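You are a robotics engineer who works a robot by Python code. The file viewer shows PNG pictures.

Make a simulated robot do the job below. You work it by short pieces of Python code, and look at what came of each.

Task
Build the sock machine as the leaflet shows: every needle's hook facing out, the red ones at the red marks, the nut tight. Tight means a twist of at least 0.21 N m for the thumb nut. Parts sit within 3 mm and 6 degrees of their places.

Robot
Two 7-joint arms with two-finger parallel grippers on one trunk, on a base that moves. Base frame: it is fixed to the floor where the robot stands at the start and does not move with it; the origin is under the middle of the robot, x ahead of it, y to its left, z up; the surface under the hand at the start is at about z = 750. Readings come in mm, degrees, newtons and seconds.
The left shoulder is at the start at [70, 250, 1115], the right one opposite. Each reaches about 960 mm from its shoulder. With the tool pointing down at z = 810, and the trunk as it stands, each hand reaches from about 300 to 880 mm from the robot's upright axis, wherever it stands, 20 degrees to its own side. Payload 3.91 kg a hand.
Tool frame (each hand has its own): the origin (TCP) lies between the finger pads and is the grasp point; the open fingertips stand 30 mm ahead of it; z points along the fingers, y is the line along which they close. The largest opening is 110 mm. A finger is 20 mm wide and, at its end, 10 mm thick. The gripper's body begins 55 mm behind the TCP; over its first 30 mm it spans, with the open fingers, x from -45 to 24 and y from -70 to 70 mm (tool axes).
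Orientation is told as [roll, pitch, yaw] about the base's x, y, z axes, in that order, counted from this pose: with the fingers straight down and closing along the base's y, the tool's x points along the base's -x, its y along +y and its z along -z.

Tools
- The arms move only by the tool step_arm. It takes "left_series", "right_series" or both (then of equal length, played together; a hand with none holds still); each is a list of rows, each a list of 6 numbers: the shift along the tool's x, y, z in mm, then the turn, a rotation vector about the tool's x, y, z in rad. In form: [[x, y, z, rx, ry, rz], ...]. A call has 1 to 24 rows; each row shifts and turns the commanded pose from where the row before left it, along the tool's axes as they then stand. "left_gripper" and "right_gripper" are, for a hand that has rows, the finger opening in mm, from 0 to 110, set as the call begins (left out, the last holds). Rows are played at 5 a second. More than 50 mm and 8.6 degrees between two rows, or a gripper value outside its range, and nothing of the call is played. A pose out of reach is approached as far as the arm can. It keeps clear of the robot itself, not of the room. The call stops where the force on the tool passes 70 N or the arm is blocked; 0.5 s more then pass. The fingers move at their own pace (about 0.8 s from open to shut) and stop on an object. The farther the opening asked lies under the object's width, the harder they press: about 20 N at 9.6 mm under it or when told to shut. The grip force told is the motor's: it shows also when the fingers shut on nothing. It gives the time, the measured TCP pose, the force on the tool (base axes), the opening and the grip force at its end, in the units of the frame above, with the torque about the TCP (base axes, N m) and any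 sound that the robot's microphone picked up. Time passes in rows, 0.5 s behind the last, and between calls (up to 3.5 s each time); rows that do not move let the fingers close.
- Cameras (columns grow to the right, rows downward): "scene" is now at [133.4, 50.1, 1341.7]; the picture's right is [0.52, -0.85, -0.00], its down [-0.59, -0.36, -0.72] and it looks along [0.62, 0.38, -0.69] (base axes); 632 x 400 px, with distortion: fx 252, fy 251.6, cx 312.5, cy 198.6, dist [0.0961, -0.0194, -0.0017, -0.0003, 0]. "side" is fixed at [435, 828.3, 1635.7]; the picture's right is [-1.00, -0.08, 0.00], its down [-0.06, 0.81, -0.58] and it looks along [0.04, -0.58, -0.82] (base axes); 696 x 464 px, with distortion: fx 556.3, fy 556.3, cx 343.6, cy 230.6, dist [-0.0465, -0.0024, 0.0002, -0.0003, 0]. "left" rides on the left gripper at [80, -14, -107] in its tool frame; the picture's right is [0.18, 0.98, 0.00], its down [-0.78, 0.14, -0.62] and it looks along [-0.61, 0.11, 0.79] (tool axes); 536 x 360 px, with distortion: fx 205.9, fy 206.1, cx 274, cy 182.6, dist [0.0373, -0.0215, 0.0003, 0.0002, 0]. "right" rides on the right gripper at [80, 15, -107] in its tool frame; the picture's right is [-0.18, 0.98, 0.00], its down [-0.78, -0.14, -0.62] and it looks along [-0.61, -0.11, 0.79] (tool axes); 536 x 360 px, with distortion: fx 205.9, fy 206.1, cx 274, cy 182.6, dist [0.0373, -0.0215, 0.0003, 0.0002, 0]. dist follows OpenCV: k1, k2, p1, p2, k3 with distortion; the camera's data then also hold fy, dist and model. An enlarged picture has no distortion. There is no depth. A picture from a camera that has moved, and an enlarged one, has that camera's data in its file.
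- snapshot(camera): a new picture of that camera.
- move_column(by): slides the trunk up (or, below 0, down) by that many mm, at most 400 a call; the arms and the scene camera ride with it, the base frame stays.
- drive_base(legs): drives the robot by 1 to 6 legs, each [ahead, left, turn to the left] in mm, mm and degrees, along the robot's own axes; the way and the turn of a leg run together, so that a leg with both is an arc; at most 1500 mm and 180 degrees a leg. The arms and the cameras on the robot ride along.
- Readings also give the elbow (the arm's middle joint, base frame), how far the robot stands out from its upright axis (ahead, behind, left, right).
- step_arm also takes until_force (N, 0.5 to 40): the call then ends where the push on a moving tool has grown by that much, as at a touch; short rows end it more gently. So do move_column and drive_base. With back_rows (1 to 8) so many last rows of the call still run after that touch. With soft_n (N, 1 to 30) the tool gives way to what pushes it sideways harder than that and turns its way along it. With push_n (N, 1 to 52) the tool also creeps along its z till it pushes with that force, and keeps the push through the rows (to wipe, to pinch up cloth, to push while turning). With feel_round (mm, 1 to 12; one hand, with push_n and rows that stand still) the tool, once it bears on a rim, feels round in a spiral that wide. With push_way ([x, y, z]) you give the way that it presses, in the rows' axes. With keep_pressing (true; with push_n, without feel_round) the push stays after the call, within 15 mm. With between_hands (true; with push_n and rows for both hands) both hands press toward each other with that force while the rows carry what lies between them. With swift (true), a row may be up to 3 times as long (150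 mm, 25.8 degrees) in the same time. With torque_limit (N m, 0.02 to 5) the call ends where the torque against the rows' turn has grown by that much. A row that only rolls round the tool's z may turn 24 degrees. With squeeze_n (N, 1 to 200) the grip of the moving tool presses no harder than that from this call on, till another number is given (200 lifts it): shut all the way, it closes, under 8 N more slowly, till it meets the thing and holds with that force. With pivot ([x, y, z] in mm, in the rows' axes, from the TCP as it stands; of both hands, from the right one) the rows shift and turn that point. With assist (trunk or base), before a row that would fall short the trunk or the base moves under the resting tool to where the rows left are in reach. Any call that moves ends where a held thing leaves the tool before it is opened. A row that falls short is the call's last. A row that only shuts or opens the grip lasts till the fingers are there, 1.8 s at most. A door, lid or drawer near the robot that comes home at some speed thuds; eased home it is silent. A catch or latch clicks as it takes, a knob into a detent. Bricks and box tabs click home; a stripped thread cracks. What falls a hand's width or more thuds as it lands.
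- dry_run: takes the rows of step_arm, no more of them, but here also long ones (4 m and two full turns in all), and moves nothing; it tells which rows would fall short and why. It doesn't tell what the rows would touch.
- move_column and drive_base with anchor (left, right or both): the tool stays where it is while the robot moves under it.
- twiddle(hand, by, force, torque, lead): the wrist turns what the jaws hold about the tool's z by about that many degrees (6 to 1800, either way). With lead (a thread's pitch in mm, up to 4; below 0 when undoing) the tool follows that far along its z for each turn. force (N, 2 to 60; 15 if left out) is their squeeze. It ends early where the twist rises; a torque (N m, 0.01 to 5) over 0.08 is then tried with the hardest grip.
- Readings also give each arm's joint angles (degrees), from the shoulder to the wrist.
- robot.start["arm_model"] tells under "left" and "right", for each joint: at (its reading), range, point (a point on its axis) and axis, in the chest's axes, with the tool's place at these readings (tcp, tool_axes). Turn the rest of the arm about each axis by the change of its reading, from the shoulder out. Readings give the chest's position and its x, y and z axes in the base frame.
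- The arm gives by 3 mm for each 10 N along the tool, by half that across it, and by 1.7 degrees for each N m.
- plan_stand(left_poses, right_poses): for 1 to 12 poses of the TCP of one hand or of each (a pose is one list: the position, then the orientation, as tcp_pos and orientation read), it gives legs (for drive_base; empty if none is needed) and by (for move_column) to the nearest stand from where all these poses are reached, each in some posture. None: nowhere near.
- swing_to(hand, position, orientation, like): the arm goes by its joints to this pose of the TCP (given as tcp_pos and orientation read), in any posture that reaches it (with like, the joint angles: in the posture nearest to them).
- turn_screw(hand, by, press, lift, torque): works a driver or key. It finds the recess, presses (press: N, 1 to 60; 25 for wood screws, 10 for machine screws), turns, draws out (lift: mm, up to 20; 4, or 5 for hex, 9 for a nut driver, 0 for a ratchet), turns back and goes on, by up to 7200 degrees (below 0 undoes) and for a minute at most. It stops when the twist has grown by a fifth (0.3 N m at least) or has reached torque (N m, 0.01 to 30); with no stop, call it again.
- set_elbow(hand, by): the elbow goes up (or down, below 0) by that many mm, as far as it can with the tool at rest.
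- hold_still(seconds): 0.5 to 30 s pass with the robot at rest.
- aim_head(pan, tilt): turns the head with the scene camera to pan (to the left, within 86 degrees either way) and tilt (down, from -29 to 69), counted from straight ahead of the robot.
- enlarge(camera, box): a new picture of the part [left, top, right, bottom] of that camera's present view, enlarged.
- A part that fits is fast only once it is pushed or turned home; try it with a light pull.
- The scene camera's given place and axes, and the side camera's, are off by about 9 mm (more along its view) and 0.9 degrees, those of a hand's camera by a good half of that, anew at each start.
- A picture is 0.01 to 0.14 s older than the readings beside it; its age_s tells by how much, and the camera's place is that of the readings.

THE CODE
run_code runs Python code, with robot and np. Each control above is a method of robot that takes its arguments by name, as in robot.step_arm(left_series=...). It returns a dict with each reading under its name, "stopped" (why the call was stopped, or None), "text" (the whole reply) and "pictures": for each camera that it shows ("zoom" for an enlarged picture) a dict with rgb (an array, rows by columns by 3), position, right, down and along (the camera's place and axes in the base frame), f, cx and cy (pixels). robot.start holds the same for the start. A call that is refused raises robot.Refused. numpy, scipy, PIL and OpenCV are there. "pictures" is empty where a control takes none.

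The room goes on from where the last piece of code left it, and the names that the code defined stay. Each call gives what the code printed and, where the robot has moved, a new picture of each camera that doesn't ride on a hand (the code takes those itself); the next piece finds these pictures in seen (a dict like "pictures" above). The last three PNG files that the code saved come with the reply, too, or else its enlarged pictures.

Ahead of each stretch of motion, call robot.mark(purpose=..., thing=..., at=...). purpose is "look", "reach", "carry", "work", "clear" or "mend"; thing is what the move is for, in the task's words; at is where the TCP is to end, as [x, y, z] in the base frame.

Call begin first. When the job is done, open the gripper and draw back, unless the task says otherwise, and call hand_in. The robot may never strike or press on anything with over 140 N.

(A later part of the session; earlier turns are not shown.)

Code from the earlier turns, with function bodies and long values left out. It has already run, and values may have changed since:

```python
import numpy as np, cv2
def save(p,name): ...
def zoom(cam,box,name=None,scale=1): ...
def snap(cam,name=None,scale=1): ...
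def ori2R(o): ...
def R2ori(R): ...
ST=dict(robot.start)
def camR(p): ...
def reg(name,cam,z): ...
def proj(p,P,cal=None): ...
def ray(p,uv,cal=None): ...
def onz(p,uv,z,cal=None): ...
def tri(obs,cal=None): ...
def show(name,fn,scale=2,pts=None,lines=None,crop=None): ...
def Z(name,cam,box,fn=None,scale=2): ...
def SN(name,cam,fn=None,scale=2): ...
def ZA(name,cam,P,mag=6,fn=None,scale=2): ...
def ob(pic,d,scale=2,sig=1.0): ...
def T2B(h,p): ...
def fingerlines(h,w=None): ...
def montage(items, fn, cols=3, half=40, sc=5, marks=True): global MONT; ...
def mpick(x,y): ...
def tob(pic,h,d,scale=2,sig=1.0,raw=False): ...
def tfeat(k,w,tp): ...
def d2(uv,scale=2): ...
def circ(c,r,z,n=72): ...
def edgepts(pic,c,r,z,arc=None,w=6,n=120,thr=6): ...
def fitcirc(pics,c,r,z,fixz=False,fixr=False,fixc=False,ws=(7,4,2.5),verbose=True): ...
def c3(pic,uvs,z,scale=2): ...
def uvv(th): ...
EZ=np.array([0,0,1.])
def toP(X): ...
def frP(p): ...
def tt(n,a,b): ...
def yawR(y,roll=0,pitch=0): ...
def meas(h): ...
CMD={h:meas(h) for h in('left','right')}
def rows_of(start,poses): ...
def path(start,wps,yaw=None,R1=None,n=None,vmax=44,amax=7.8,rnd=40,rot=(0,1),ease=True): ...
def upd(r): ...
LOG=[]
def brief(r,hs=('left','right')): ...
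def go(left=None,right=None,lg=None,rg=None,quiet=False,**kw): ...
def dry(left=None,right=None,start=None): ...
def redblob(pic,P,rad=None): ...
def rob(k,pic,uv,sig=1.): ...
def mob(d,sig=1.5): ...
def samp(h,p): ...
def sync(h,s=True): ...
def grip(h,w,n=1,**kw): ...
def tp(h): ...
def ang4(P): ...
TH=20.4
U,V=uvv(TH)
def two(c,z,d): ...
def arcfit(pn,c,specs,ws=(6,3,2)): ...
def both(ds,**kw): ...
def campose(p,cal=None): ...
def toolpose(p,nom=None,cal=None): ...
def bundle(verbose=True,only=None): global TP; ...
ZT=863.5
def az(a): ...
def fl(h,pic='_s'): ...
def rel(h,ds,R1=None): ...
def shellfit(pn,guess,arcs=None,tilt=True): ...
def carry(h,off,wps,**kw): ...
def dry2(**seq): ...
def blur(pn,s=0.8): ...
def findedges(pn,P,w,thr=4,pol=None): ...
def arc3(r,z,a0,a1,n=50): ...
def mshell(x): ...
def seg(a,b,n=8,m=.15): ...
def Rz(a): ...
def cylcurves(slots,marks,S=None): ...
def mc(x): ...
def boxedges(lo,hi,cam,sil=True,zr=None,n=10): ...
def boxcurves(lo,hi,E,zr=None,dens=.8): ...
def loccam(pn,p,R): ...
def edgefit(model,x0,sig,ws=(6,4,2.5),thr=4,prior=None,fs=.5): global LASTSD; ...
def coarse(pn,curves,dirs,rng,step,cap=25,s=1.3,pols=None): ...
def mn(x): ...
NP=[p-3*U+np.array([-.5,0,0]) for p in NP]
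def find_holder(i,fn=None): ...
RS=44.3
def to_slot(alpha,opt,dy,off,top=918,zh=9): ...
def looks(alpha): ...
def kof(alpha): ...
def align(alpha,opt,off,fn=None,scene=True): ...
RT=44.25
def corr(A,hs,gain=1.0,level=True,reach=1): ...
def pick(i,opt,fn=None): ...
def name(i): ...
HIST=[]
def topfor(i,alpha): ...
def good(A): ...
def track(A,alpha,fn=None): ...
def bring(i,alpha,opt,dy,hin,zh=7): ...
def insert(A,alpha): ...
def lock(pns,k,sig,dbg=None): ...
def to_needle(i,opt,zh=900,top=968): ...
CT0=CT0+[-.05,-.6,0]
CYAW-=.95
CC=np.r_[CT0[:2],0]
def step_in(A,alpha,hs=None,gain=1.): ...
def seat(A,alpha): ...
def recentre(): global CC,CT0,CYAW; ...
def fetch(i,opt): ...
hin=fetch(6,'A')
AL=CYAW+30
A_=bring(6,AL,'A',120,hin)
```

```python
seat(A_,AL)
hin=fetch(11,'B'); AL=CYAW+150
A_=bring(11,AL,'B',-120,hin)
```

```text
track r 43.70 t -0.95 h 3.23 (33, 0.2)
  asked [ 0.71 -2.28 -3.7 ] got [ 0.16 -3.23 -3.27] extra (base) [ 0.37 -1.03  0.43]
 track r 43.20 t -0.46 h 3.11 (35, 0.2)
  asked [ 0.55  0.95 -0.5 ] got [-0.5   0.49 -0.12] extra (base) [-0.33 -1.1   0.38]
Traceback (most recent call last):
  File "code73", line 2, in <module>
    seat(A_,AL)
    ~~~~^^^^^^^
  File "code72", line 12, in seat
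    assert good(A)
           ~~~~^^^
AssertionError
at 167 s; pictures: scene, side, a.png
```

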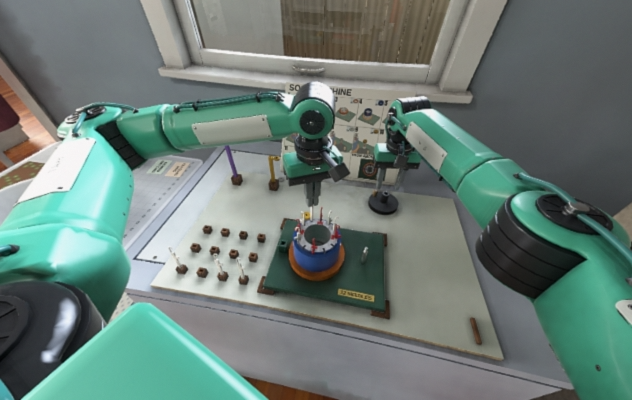

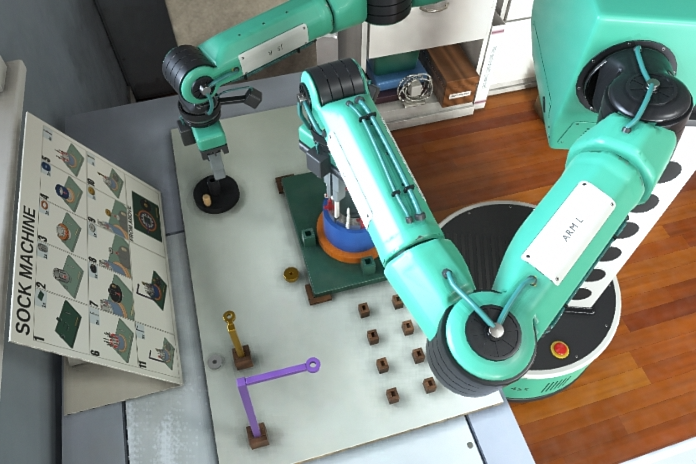

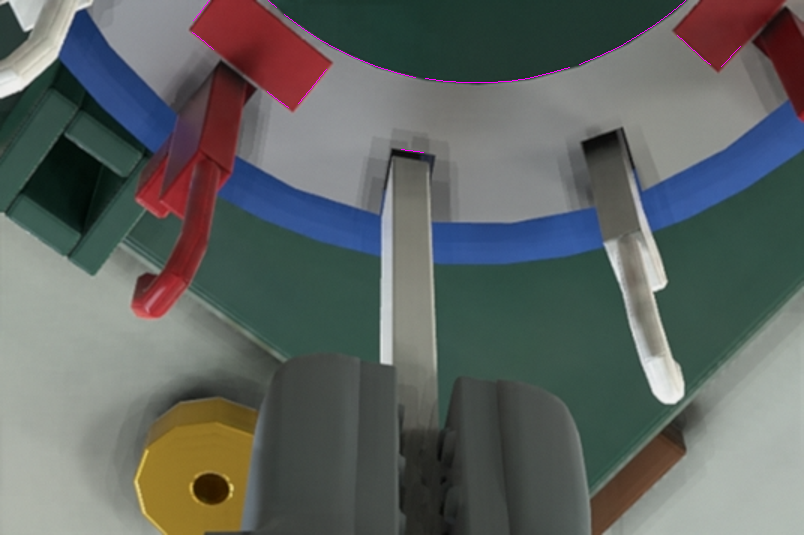

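```python
for r in LOG[-12:]: print(r['time'],r['chest position'],r['left_joint angles'],r['right_tcp_pos'],r['right_joint angles'][:4])
A_.update(axis=EZ.copy(),yaw=0,lean_r=0,lean_t=0)
upd(robot.hold_still(seconds=.6)); A_=track(A_,AL,'a.png'); print(ST['chest position'],ST['left_joint angles'])
```

```text
141.1 [4.0, 3.4, 1118.1] [62.2, 98.2, -77.2, 119.3, 85.6, -75.3, 132.4] [728.4, 151.8, 877.6] [85.9, -23.0, -90.9, 17.3]
144.0 [3.2, 1.5, 1117.8] [72.5, 93.1, -58.0, 124.4, 98.8, -101.1, 72.4] [728.5, 151.9, 877.4] [86.1, -23.0, -90.9, 17.5]
147.0 [5.7, 2.9, 1120.4] [78.1, 61.3, -69.8, 131.3, 91.9, -100.8, 28.8] [728.7, 151.9, 877.5] [85.9, -23.1, -91.0, 17.3]
148.4 [5.7, 3.0, 1120.3] [77.3, 61.1, -70.3, 131.6, 90.6, -100.3, 29.5] [728.7, 152.0, 877.5] [85.9, -23.1, -91.0, 17.3]
149.4 [5.6, 3.0, 1120.3] [77.2, 61.2, -70.4, 131.7, 90.4, -100.2, 29.6] [728.6, 152.0, 877.5] [85.9, -23.1, -91.0, 17.3]
153.5 [5.6, 3.0, 1120.3] [71.1, 61.7, -73.6, 131.8, 82.6, -95.4, 28.6] [728.6, 152.0, 877.4] [85.9, -23.1, -91.0, 17.2]
156.8 [3.1, 2.8, 1120.7] [67.9, 100.2, -75.7, 133.2, 87.8, -82.2, -35.8] [728.3, 152.0, 877.6] [85.8, -23.2, -91.0, 17.0]
158.6 [2.9, 3.8, 1116.8] [65.8, 99.1, -82.0, 132.2, 81.6, -75.8, -34.9] [728.4, 151.8, 877.6] [86.1, -23.0, -90.9, 17.4]
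159.1 [2.9, 3.7, 1116.8] [65.8, 99.4, -82.1, 132.1, 82.0, -75.2, -35.4] [728.3, 151.8, 877.6] [86.1, -23.0, -90.9, 17.4]
163.8 [4.9, 2.4, 1111.4] [80.6, 57.5, -72.0, 121.0, 90.3, -101.2, 112.3] [728.7, 151.9, 877.7] [86.7, -22.6, -90.7, 18.4]
165.2 [4.9, 2.4, 1111.4] [80.5, 56.8, -72.3, 120.3, 89.9, -101.4, 112.3] [728.6, 152.0, 877.6] [86.7, -22.6, -90.7, 18.4]
166.1 [4.9, 2.4, 1111.4] [80.4, 56.8, -72.3, 120.5, 89.9, -101.4, 112.3] [728.6, 151.9, 877.6] [86.7, -22.6, -90.7, 18.4]
 track r 43.21 t -0.47 h 3.10 (35, 0.2)
[4.9, 2.4, 1111.4] [80.4, 56.9, -72.3, 120.5, 89.9, -101.4, 112.3]
at 167 s; pictures: scene, side, a.png
```

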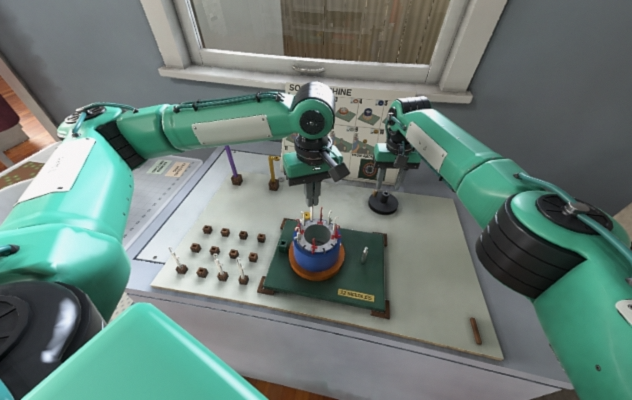

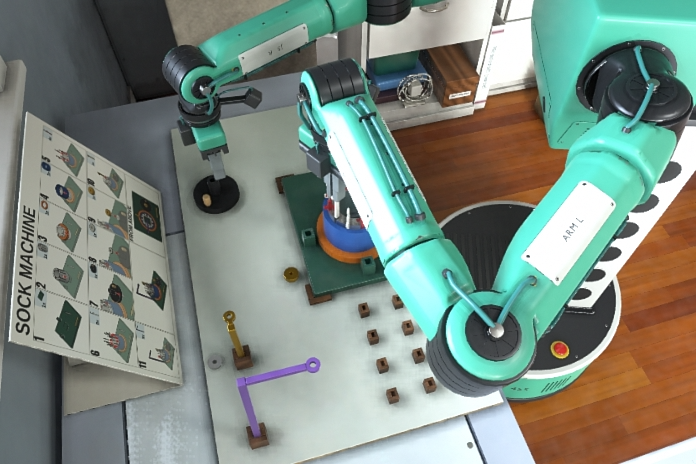

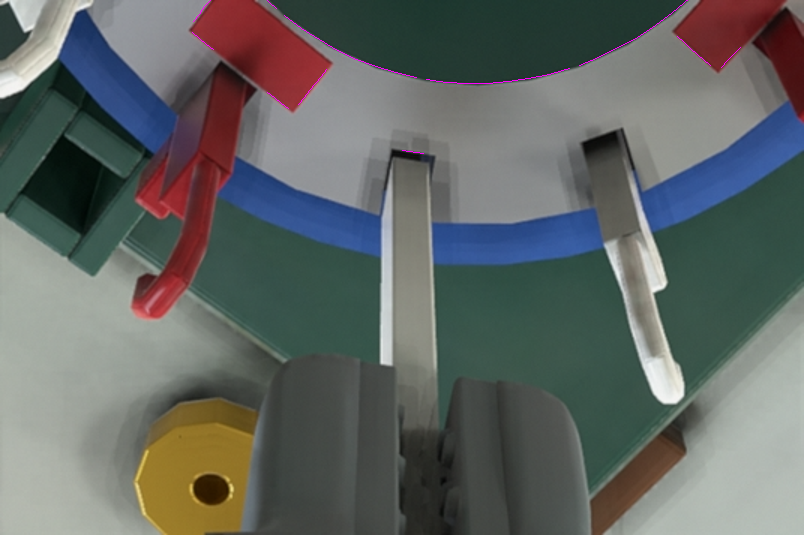

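```python
def seat(A,alpha):
    if np.hypot(A['t'],(A['r']-RT)*.6)>.7 or np.hypot(A['lean_r'],A['lean_t'])>1.: A=step_in(A,alpha,None if A['h']>4.5 else [A['h']-.8])
    for _ in range(2):
        if not good(A) and A['h']>1.6: A=step_in(A,alpha,[A['h']-.5])
    global A_; A_=A
    assert good(A)
    dp=insert(A,alpha); assert dp>52.3
seat(A_,AL)
```

```text
track r 44.12 t -0.07 h 1.78 (32, 0.2)
  asked [ 1.04  0.47 -0.8 ] got [ 0.91  0.39 -1.32] extra (base) [-0.03 -0.15 -0.52]
t 171.8 STOP stopped in row 8 (left hand): the force on the tool changed by as much as was asked; the commanded pose now lies on the row's line, as far along as the tool got
 l p [491.5, 265.4, 899.8] o [0.4, -0.3, 49.7] F [0.0, 0.0, 1.0] T [-0.02, 0.02, 0.0] w 3.6 g 20.3 cmd-err [1.58 1.09 3.03] j [75, 57, -75, 121, 84, -96, 111] elb [295, 577, 1055]
 left joints allow a turn about the tool's z of: [280.0, -60.0]
 stopped in row 8 (left hand): the force on the tool changed by as much as was asked; the commanded pose now lies on the row's line, as far along as the tool got
depth 53.1 (31, 0.1) [0.0, 0.0, 1.0]
at 172 s; pictures: scene, side, a.png
```

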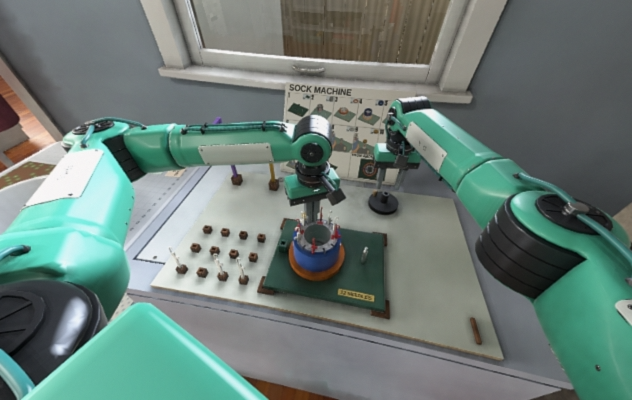

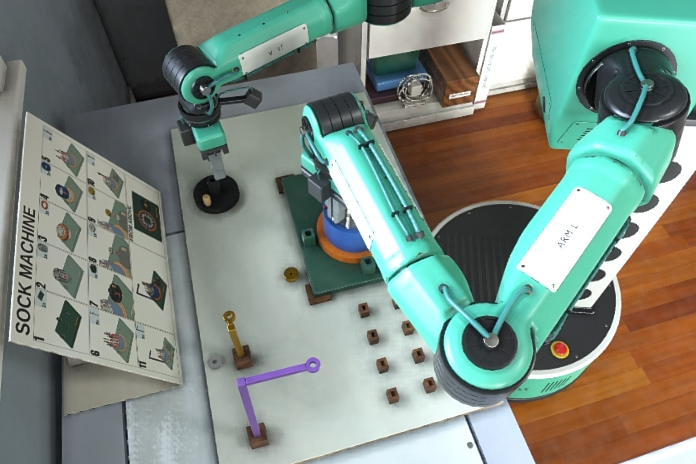

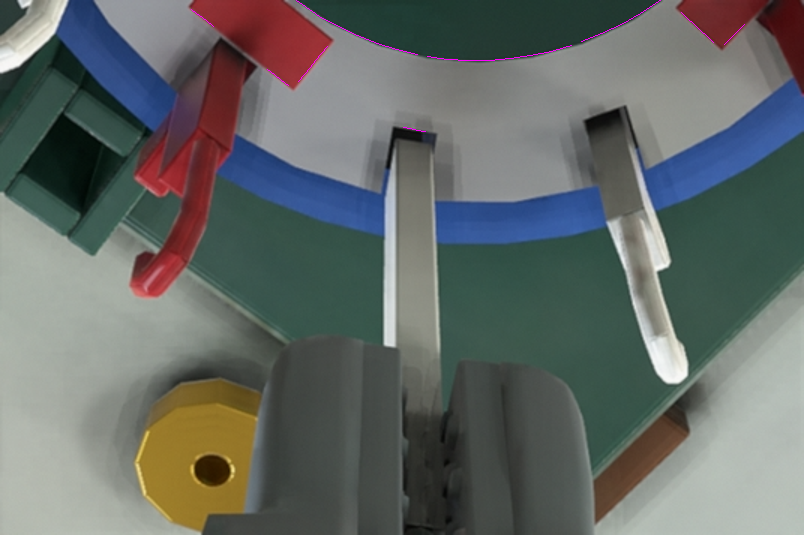

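```python
hin=fetch(11,'B'); AL=CYAW+150
A_=bring(11,AL,'B',-120,hin)
```

```text
15 every row is in reach
t 175.5
 l p [266.3, 493.8, 900.5] o [0.0, 0.0, 110.4] F [0.5, 0.5, -0.1] T [0.0, 0.05, 0.02] w 6.8 g 0.1 cmd-err [0.84 2.   0.5 ] j [73, 116, -82, 139, 90, -80, 134] elb [-79, 618, 1156]
 left joints allow a turn about the tool's z of: [300.0, -30.0]
cylinder [-0.45 -0.17 -0.16 -0.09] (37, 0.2)
[462.26 231.36   0.  ] 19.75052165168186
holder [ -2.47   2.85 760.26] tool->grip [ -2.4    0.23 -47.45] [(7, 0.6), (7, 0.6), (3, 0.5), (7, 0.1), (14, 0.2), (14, 0.3)]
holder in tool [-2.49  0.09 91.39] [  0.1    0.15 110.33]
w 3.5 20.1 [-0.13, 0.04, 0.0] [0.01, 0.04, -0.02]
21 every row is in reach (920, np.float64(18.12445047963876))
t 182.7
 l p [418.2, 241.5, 961.7] o [0.1, -0.2, -10.1] F [0.0, -0.7, 0.9] T [0.02, -0.01, 0.0] w 3.5 g 20.2 cmd-err [1.98 1.81 0.71] j [80, 58, -71, 133, 93, -101, 64] elb [296, 584, 1078]
 left joints allow a turn about the tool's z of: [230.0, -110.0]
lock [ 0.83 -1.11 -1.95 -0.06] (38, 0.2) [-0.23  0.07 -0.06  0.03] (34, 0.2)
 needle r 42.85 t -1.73 h 7.62 lean_r -0.08 lean_t 0.03 yaw 0.30 in tool [-2.65  0.07 90.48] sd [0.15 0.06 0.34 0.23 0.48] [(6, 0.3), (7, 0.1), (13, 0.3), (14, 0.2), (5, 0.0), (6, 0.2), (14, 0.4), (14, 0.2)]
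at 183 s; pictures: scene, side, b.png, a.png
```

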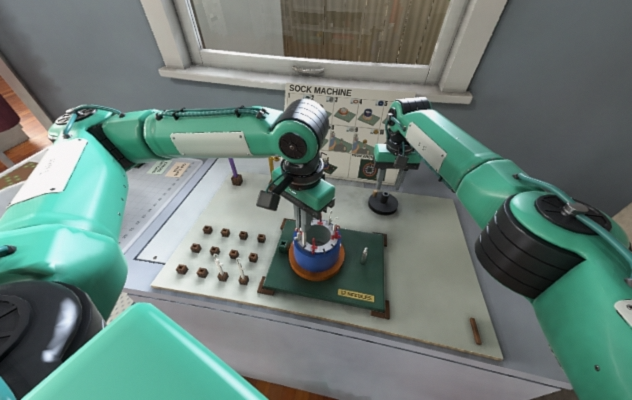

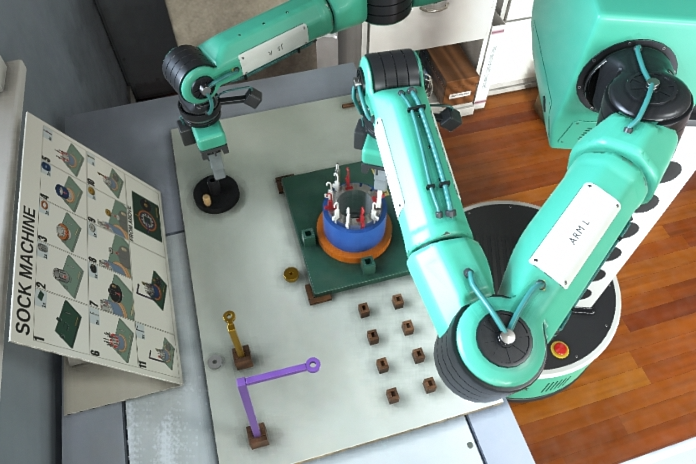

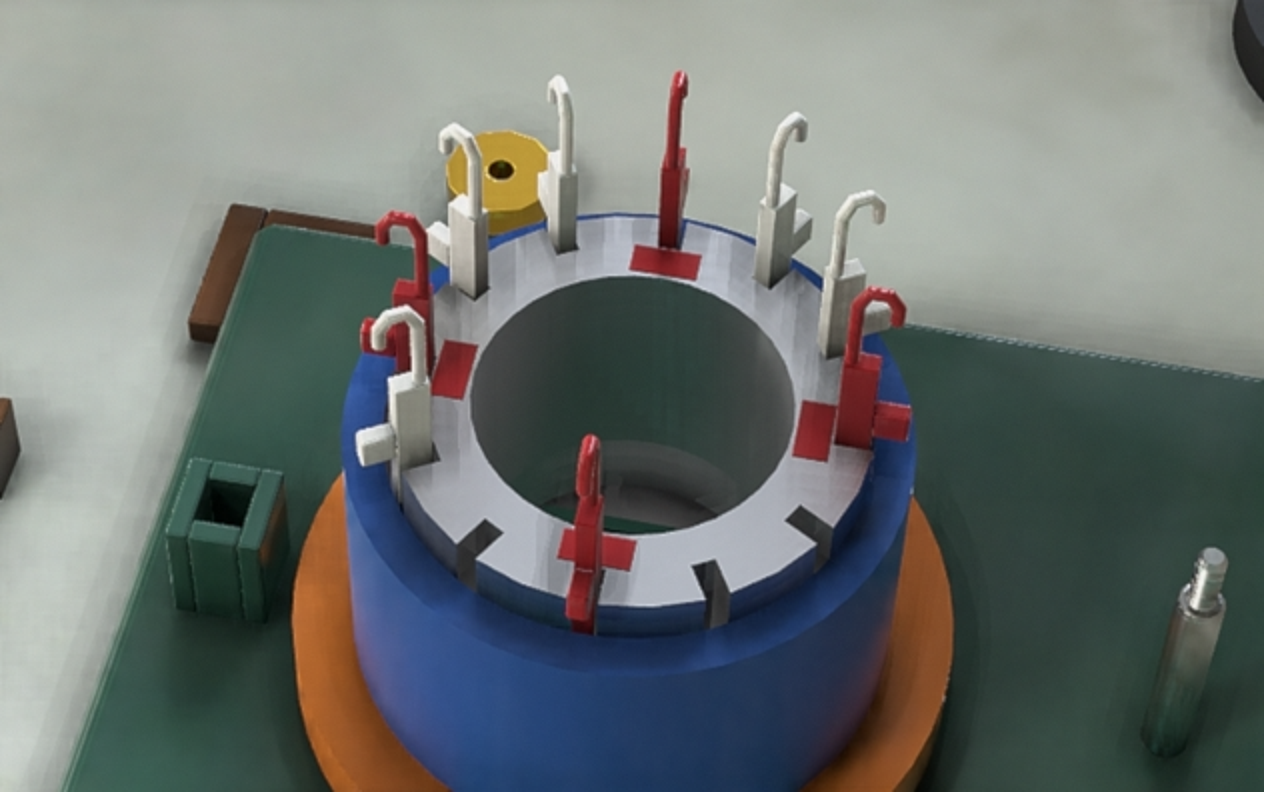

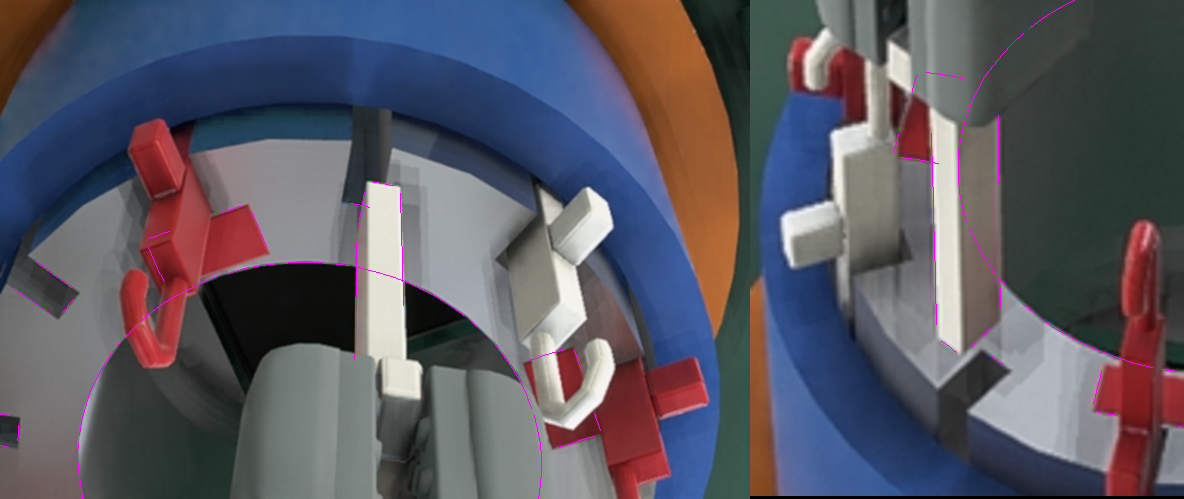

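```python
seat(A_,AL)
for i in(8,9):
    pl=to_needle(i,'A'); pl.append((pl[-1][0]-[0,0,49],pl[-1][1])); pl.append((pl[-1][0]+[0,0,130],pl[-1][1])); print(i,NP[i],dry2(left=pl))
```

```text
track r 44.46 t -0.04 h 2.87 (41, 0.2)
  asked [ 1.4   1.73 -4.82] got [ 1.62  1.69 -4.75] extra (base) [-0.2   0.08  0.07]
t 188.2 STOP stopped in row 8 (left hand): the force on the tool changed by as much as was asked; the commanded pose now lies on the row's line, as far along as the tool got
 l p [416.8, 240.6, 898.9] o [0.1, -0.2, -10.0] F [-0.1, -0.6, 0.2] T [-0.01, 0.0, -0.01] w 3.5 g 19.8 cmd-err [1.36 2.3  0.53] j [73, 59, -75, 133, 84, -96, 63] elb [287, 585, 1053]
 left joints allow a turn about the tool's z of: [230.0, -110.0]
 stopped in row 8 (left hand): the force on the tool changed by as much as was asked; the commanded pose now lies on the row's line, as far along as the tool got
depth 54.2 (22, 0.1) [-0.1, -0.6, 0.2]
8 [318.64 346.53   0.  ] left hand would fall short: row 11, 12, 13, 14, 15, 16 (row 11: joint 4 at its end (1 is at the shoulder); short by 10.0 mm and 3.0 degrees; the last pose is in reach with the trunk moved by -50.0 mm; with assist the robot looks for a place from which the rows are in reach)
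9 [300.65 394.89   0.  ] left hand would fall short: row 12, 13, 14, 16 (row 12: joint 4 at its end (1 is at the shoulder); short by 19.0 mm and 5.0 degrees; another posture of the arm reaches the last pose; with assist the robot looks for a place from which the rows are in reach)
at 188 s; pictures: scene, side, a.png
```

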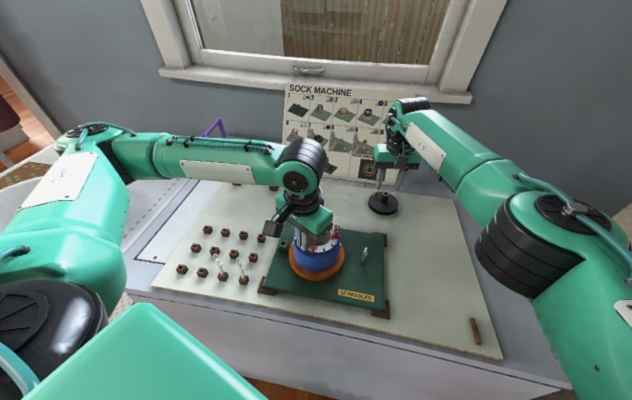

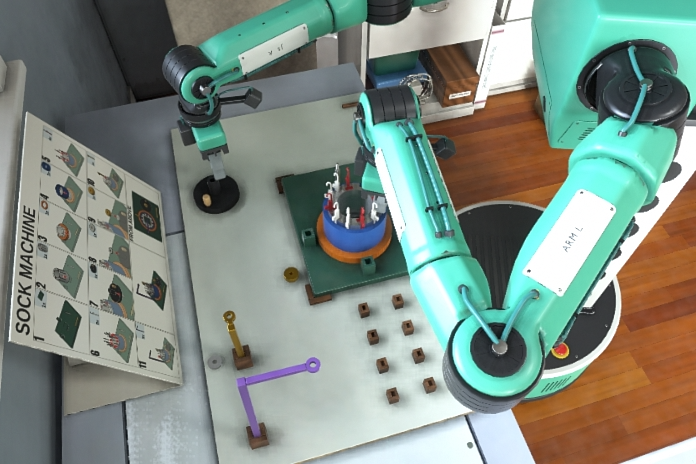

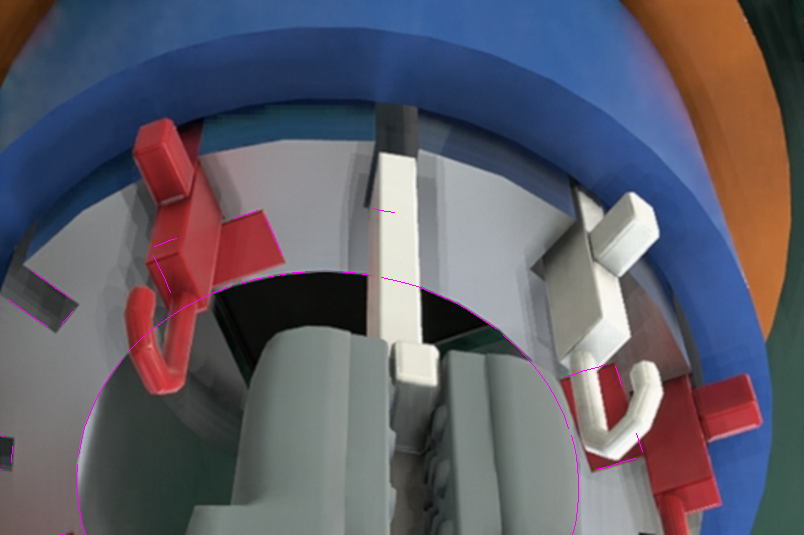

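```python
t,Rt=sync('left')
robot.mark(purpose='clear',thing='white needle',at=[float(t[0]),float(t[1]),955])
r=go(left=[(t+[0,0,z],Rt) for z in(0,8,26,46,56)],lg=7.5,quiet=True); assert not r['stopped']
robot.mark(purpose='reach',thing='white needle',at=[float(NP[9][0]),float(NP[9][1]),851])
r=robot.move_column(by=150,anchor='left'); upd(r); sync('left'); sync('right'); brief(r); print(r['chest position'])
recentre()
def over_needle(i):
    t,Rt=sync('left'); g=NP[i]+0.8*U+[0,0,900]; y0=R2ori(Rt)[2]; y1=TH-90
    return path(CMD['left'],[np.r_[g[:2],t[2]],g],R1=yawR(y1),yaw=y1-y0,rnd=50,rot=(0,.88),amax=8.2)
for i in(8,9):
    pl=over_needle(i); pl.append((pl[-1][0]-[0,0,49],pl[-1][1])); pl.append((pl[-1][0]+[0,0,120],pl[-1][1])); print(i,dry2(left=pl))
```

```text
t 192.8
 l p [417.4, 239.5, 955.0] o [0.0, -0.2, -10.0] F [-0.6, 0.1, -0.4] T [-0.01, -0.02, 0.0] w 6.8 g 0.0 cmd-err [1.41 1.42 1.57] j [64, 58, -82, 130, 70, -88, 61] elb [274, 578, 1165]
 r p [730.0, 152.0, 1027.2] o [-0.1, -0.2, 27.7] F [-0.5, 0.1, 0.3] T [0.01, -0.01, 0.0] w 40.3 g 0.1 cmd-err [ 1.95  0.28 -0.72] j [86, -23, -89, 18, -94, 87, -167] elb [430, -77, 1237]
[4.8, 1.8, 1263.5]
cylinder [ 0.18  0.24 -0.03 -0.02] (26, 0.2)
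[462.69 231.65   0.  ] 19.73360932265415
8 every row is in reach
9 every row is in reach
at 193 s; pictures: scene, side, b.png
```

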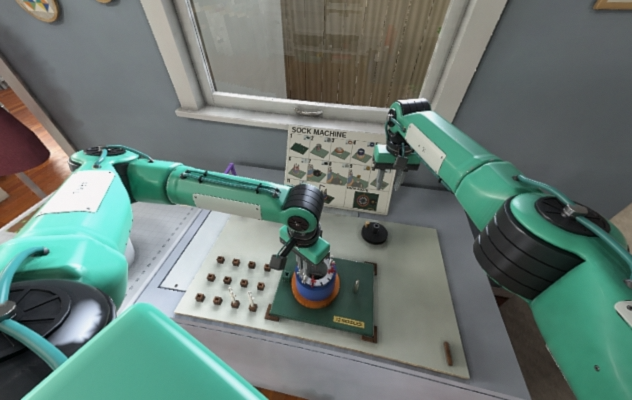

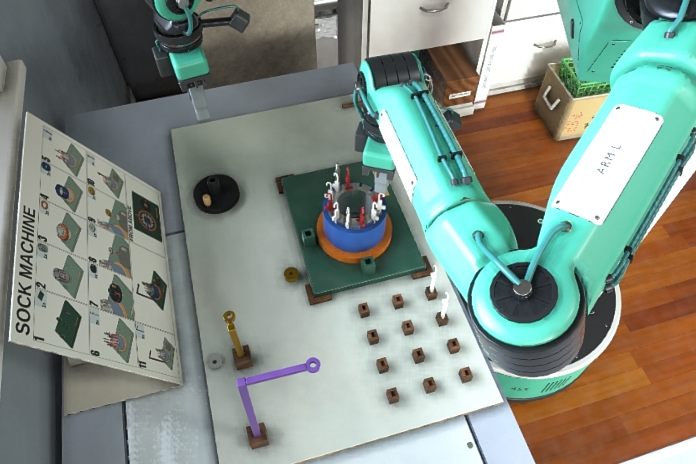

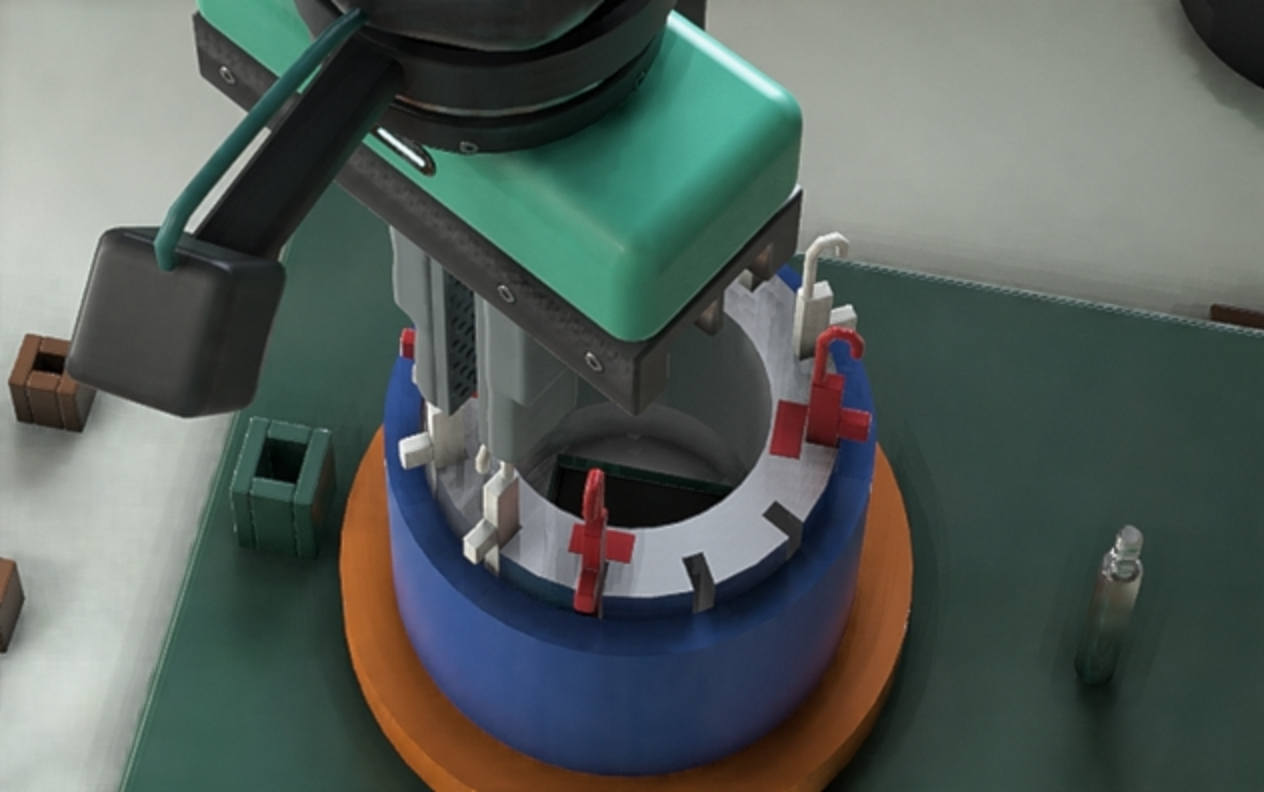

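```python
pl=over_needle(8); sync('right'); pr=path(CMD['right'],[(590,-150,1030)],R1=yawR(5),n=len(pl)+1,vmax=48)
print(len(pl),dry2(left=pl+[pl[-1]],right=pr))
robot.mark(purpose='reach',thing='white needle',at=[float(NP[8][0]),float(NP[8][1]),851])
r=go(left=pl,right=pr); assert not r['stopped']
upd(robot.hold_still(seconds=.6))
hin=pick(8,'A'); AL=CYAW-150
def to_slot(alpha,opt,dy,off,top=918,zh=9,bias=None):
    t,Rt=sync('left'); off=np.array(off,float); b=t+Rt@off; g=CC+RS*az(alpha)+[0,0,ZT+zh]; y1=alpha if opt=='A' else alpha+180
    dy=dy+((y1-R2ori(Rt)[2]-dy+180)%360-180)
    first=[(t+[0,0,z],Rt) for z in(8,24)]
    save=CMD['left']; CMD['left']=first[-1]
    L1=top-b[2]-24; L2=np.linalg.norm((g-b)[:2]); L=L1+L2+top-g[2]
    wps=[np.r_[b[:2],b[2]+60],np.r_[b[:2]+35*U[:2]-25*V[:2],top],np.r_[g[:2],top],g]
    pl=carry('left',off,wps,R1=yawR(y1),yaw=dy,rnd=[30,35,min(18,top-g[2]-4)],rot=(.04,(L1+L2*.9)/L),amax=8.2)
    CMD['left']=save
    return first+pl
off=np.array([hin[0],0,hin[2]-.9]); print(dry2(left=to_slot(AL,'A',-60,off,top=920,zh=7)))
```

```text
10 every row is in reach
t 195.3
 l p [320.9, 347.8, 900.2] o [0.0, 0.0, -69.7] F [0.9, 0.2, -0.2] T [0.02, 0.01, -0.01] w 6.8 g 0.0 cmd-err [1.51 0.99 0.2 ] j [55, 82, -89, 138, 60, -72, -9] elb [134, 642, 1220]
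 r p [587.2, -151.5, 1030.0] o [-0.1, 0.0, 5.1] F [-0.1, -0.1, 0.8] T [0.01, 0.02, 0.0] w 40.3 g 0.1 cmd-err [-2.8 -1.5  0. ] j [86, 37, -91, 100, -94, 87, -122] elb [401, -470, 1243]
 left joints allow a turn about the tool's z of: [160.0, -180.0]
 right joints allow a turn about the tool's z of: [290.0, -50.0]
holder [ -1.82  -0.27 760.44] tool->grip [ -2.83  -0.83 -50.51] [(7, 0.9), (7, 0.3), (7, 0.1), (4, 0.3), (14, 0.1), (14, 1.1)]
holder in tool [-0.58 -0.59 91.9 ] [  0.33   0.03 -69.6 ]
w 3.3 19.6 [0.34, -0.04, -0.04] [-0.01, 0.0, 0.0]
every row is in reach
at 198 s; pictures: scene, side, 684_zoom.png, 688_zoom.png
```

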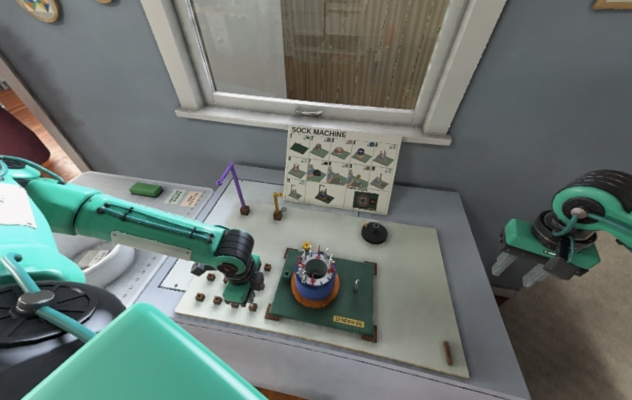

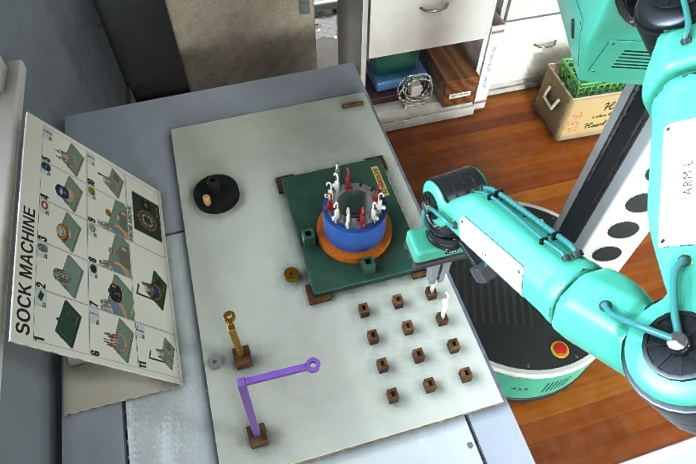

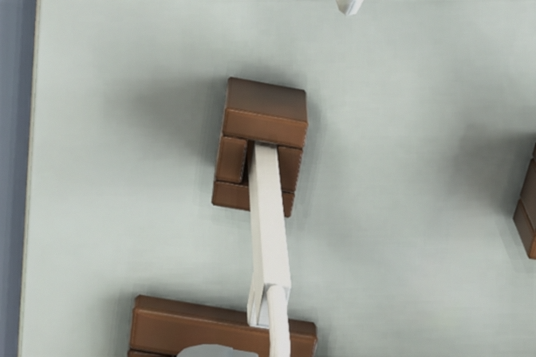

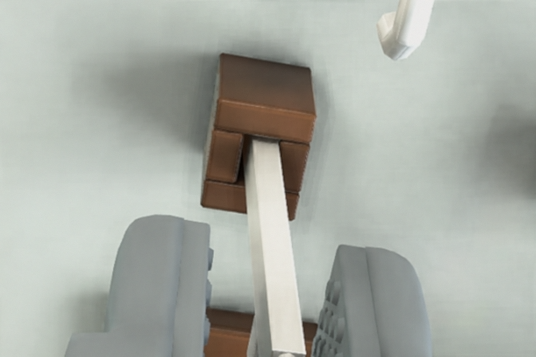

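```python
def topfor(i,alpha): return (921,0)
A_=bring(8,AL,'A',-60,hin)
```

```text
13 every row is in reach (921, 0)
t 200.8
 l p [436.2, 196.4, 961.2] o [-0.1, 0.3, -130.3] F [-0.1, -0.2, -0.8] T [0.01, -0.01, -0.01] w 3.3 g 20.0 cmd-err [ 1.77 -1.89 -0.3 ] j [70, 51, -86, 127, 72, -89, -55] elb [320, 548, 1169]
 left joints allow a turn about the tool's z of: [120.0, -240.0]
lock [-1.36 -0.81  0.45 -0.05] (37, 0.2) [-0.16 -0.12 -0.05 -0.05] (24, 0.2)
 needle r 42.46 t 1.59 h 7.57 lean_r 0.22 lean_t 0.17 yaw 0.02 in tool [-0.68 -0.08 91.21] sd [0.09 0.05 0.22 0.16 0.51] [(7, 0.2), (7, 0.0), (14, 0.2), (14, 0.1), (7, 0.7), (6, 0.1), (10, 0.3), (10, 0.3)]
at 202 s; pictures: scene, side, a.png
```

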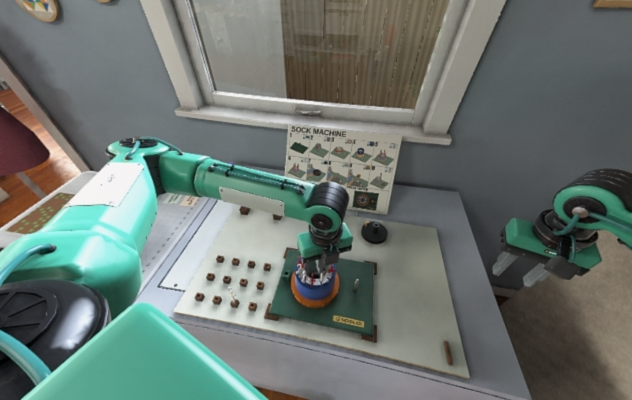

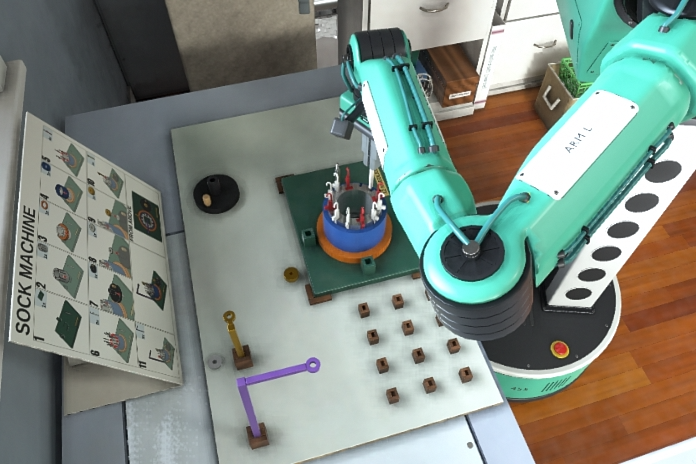

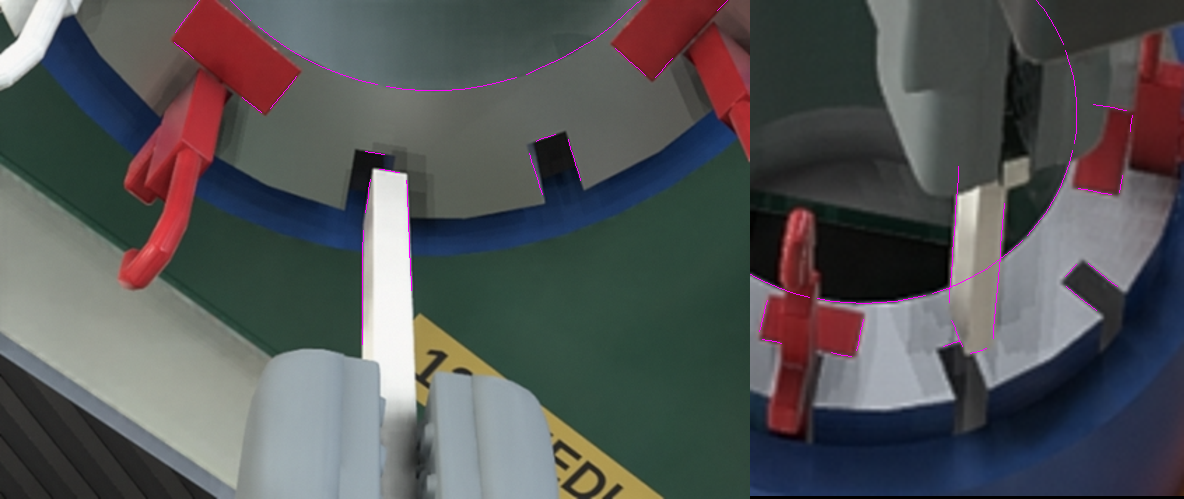

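```python
seat(A_,AL)
hin=fetch(9,'A'); AL=CYAW-120
A_=bring(9,AL,'A',-30,hin)
```

```text
track r 43.90 t -0.08 h 2.58 (35, 0.2)
  asked [ 1.79 -1.59 -4.77] got [ 1.44 -1.67 -4.99] extra (base) [ 0.16  0.32 -0.22]
t 206.5 STOP stopped in row 8 (left hand): the force on the tool changed by as much as was asked; the commanded pose now lies on the row's line, as far along as the tool got
 l p [433.5, 197.8, 900.9] o [-0.1, 0.3, -130.3] F [-0.6, 0.9, -0.1] T [-0.02, -0.01, 0.0] w 3.3 g 20.0 cmd-err [0.7  0.38 1.95] j [64, 50, -90, 123, 65, -83, -55] elb [316, 544, 1146]
 left joints allow a turn about the tool's z of: [120.0, -250.0]
 stopped in row 8 (left hand): the force on the tool changed by as much as was asked; the commanded pose now lies on the row's line, as far along as the tool got
depth 53.5 (32, 0.1) [-0.6, 0.9, -0.1]
14 every row is in reach
t 210.0
 l p [299.8, 399.5, 900.4] o [-0.3, -0.3, -69.9] F [-0.1, 0.6, -0.6] T [0.01, 0.0, 0.01] w 6.7 g 0.2 cmd-err [-1.6   4.33  0.4 ] j [52, 91, -89, 137, 62, -65, -18] elb [82, 651, 1258]
 left joints allow a turn about the tool's z of: [150.0, -190.0]
cylinder [-0.44 -0.46 -0.1  -0.49] (31, 0.1)
[462.5  231.23   0.  ] 19.247207811848828
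holder [ -1.13   0.29 760.39] tool->grip [ -0.24  -3.84 -48.95] [(7, 1.2), (7, 0.3), (7, 0.1), (3, 0.2), (14, 0.1), (14, 0.9)]
Traceback (most recent call last):
  File "code81", line 3, in <module>
    hin=fetch(9,'A'); AL=CYAW-120
  File "code72", line 25, in fetch
    return pick(i,opt)
  File "code57", line 10, in pick
    assert np.linalg.norm((g-t)[:2])<5 and sum(n>3 and e<.8 for n,e in info)>=4
           ^^^^^^^^^^^^^^^^^^^^^^^^^^^^^^^^^^^^^^^^^^^^^^^^^^^^^^^^^^^^^^^^^^^^
AssertionError
at 211 s; pictures: scene, side, a.png, b.png
```

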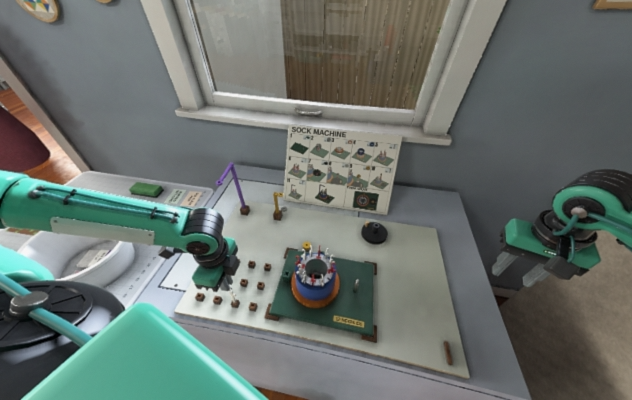

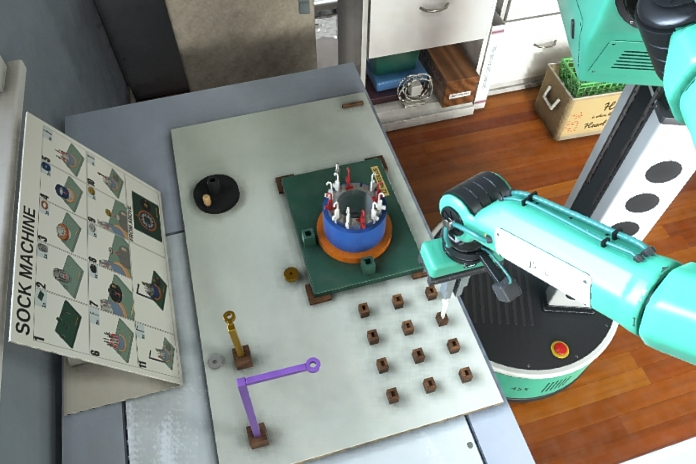

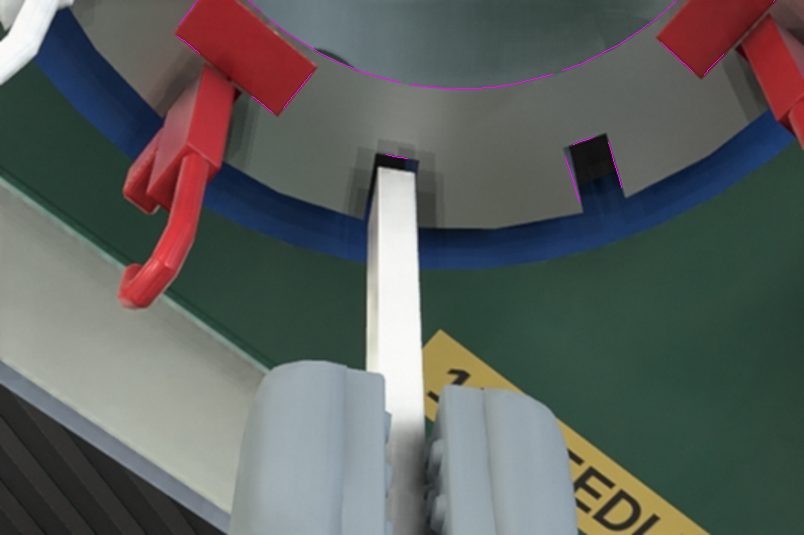

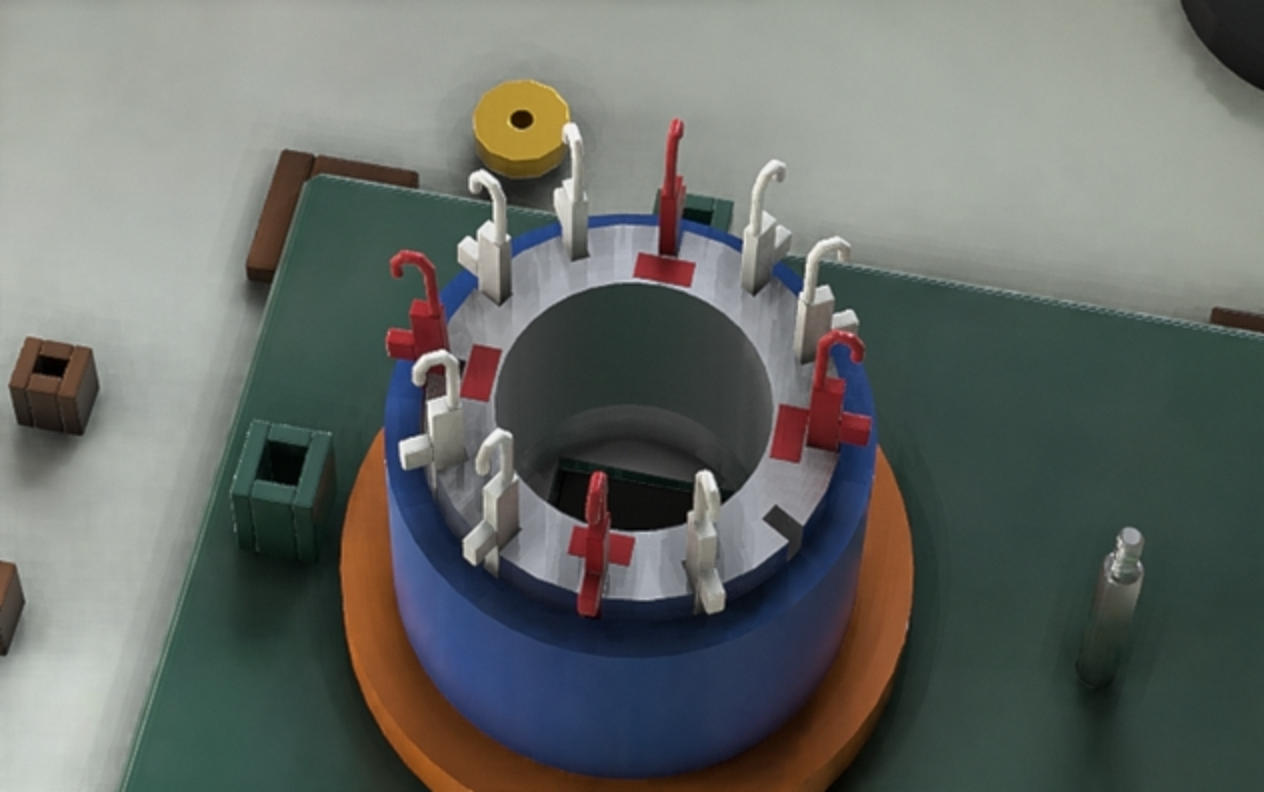

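```python
x,info=find_holder(9,'a.png'); t,Rt=sync('left'); print(x-NP[9],Rt.T@(x-t),info)
```

```text
[ -1.12   0.29 760.37] [ -3.15  -1.44 140.29] [(7, 1.2), (7, 0.3), (7, 0.1), (4, 0.2), (14, 0.1), (14, 0.9)]
at 211 s; pictures: a.png
```

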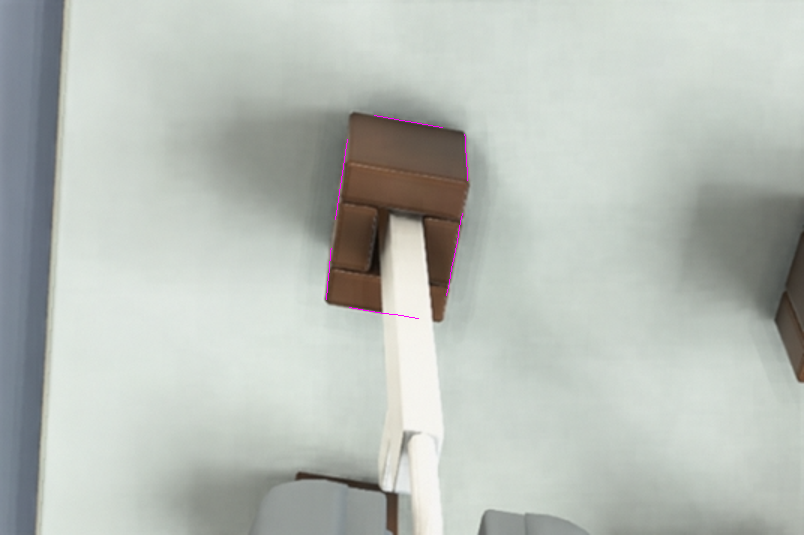

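```python
hin=pick(9,'A'); AL=CYAW-120
A_=bring(9,AL,'A',-30,hin)
```

```text
holder [ -1.12   0.29 760.37] tool->grip [ -0.23  -3.84 -48.97] [(7, 1.2), (7, 0.3), (7, 0.1), (4, 0.2), (14, 0.1), (14, 0.9)]
holder in tool [ 0.52  0.11 91.28] [  0.3   -0.1  -69.31]
w 3.5 19.9 [0.28, -0.36, 0.19] [0.0, -0.01, 0.02]
13 every row is in reach (921, 0)
t 215.5
 l p [454.2, 186.7, 961.1] o [-0.1, -0.1, -100.6] F [0.6, 0.6, -0.3] T [0.0, -0.02, 0.01] w 3.5 g 20.0 cmd-err [ 0.06 -0.5   0.22] j [68, 49, -83, 123, 72, -90, -27] elb [329, 539, 1159]
 left joints allow a turn about the tool's z of: [150.0, -210.0]
lock [-2.39 -1.23 -1.27 -0.01] (31, 0.2) [-0.19 -0.02 -0.06  0.05] (22, 0.2)
 needle r 42.23 t 1.31 h 8.64 lean_r -0.32 lean_t 0.11 yaw 0.22 in tool [ 1.2   0.01 89.65] sd [0.11 0.05 0.28 0.16 0.4 ] [(7, 0.2), (7, 0.1), (14, 0.2), (14, 0.1), (6, 0.7), (6, 0.5), (13, 0.2), (11, 0.6)]
at 216 s; pictures: scene, side, a.png
```

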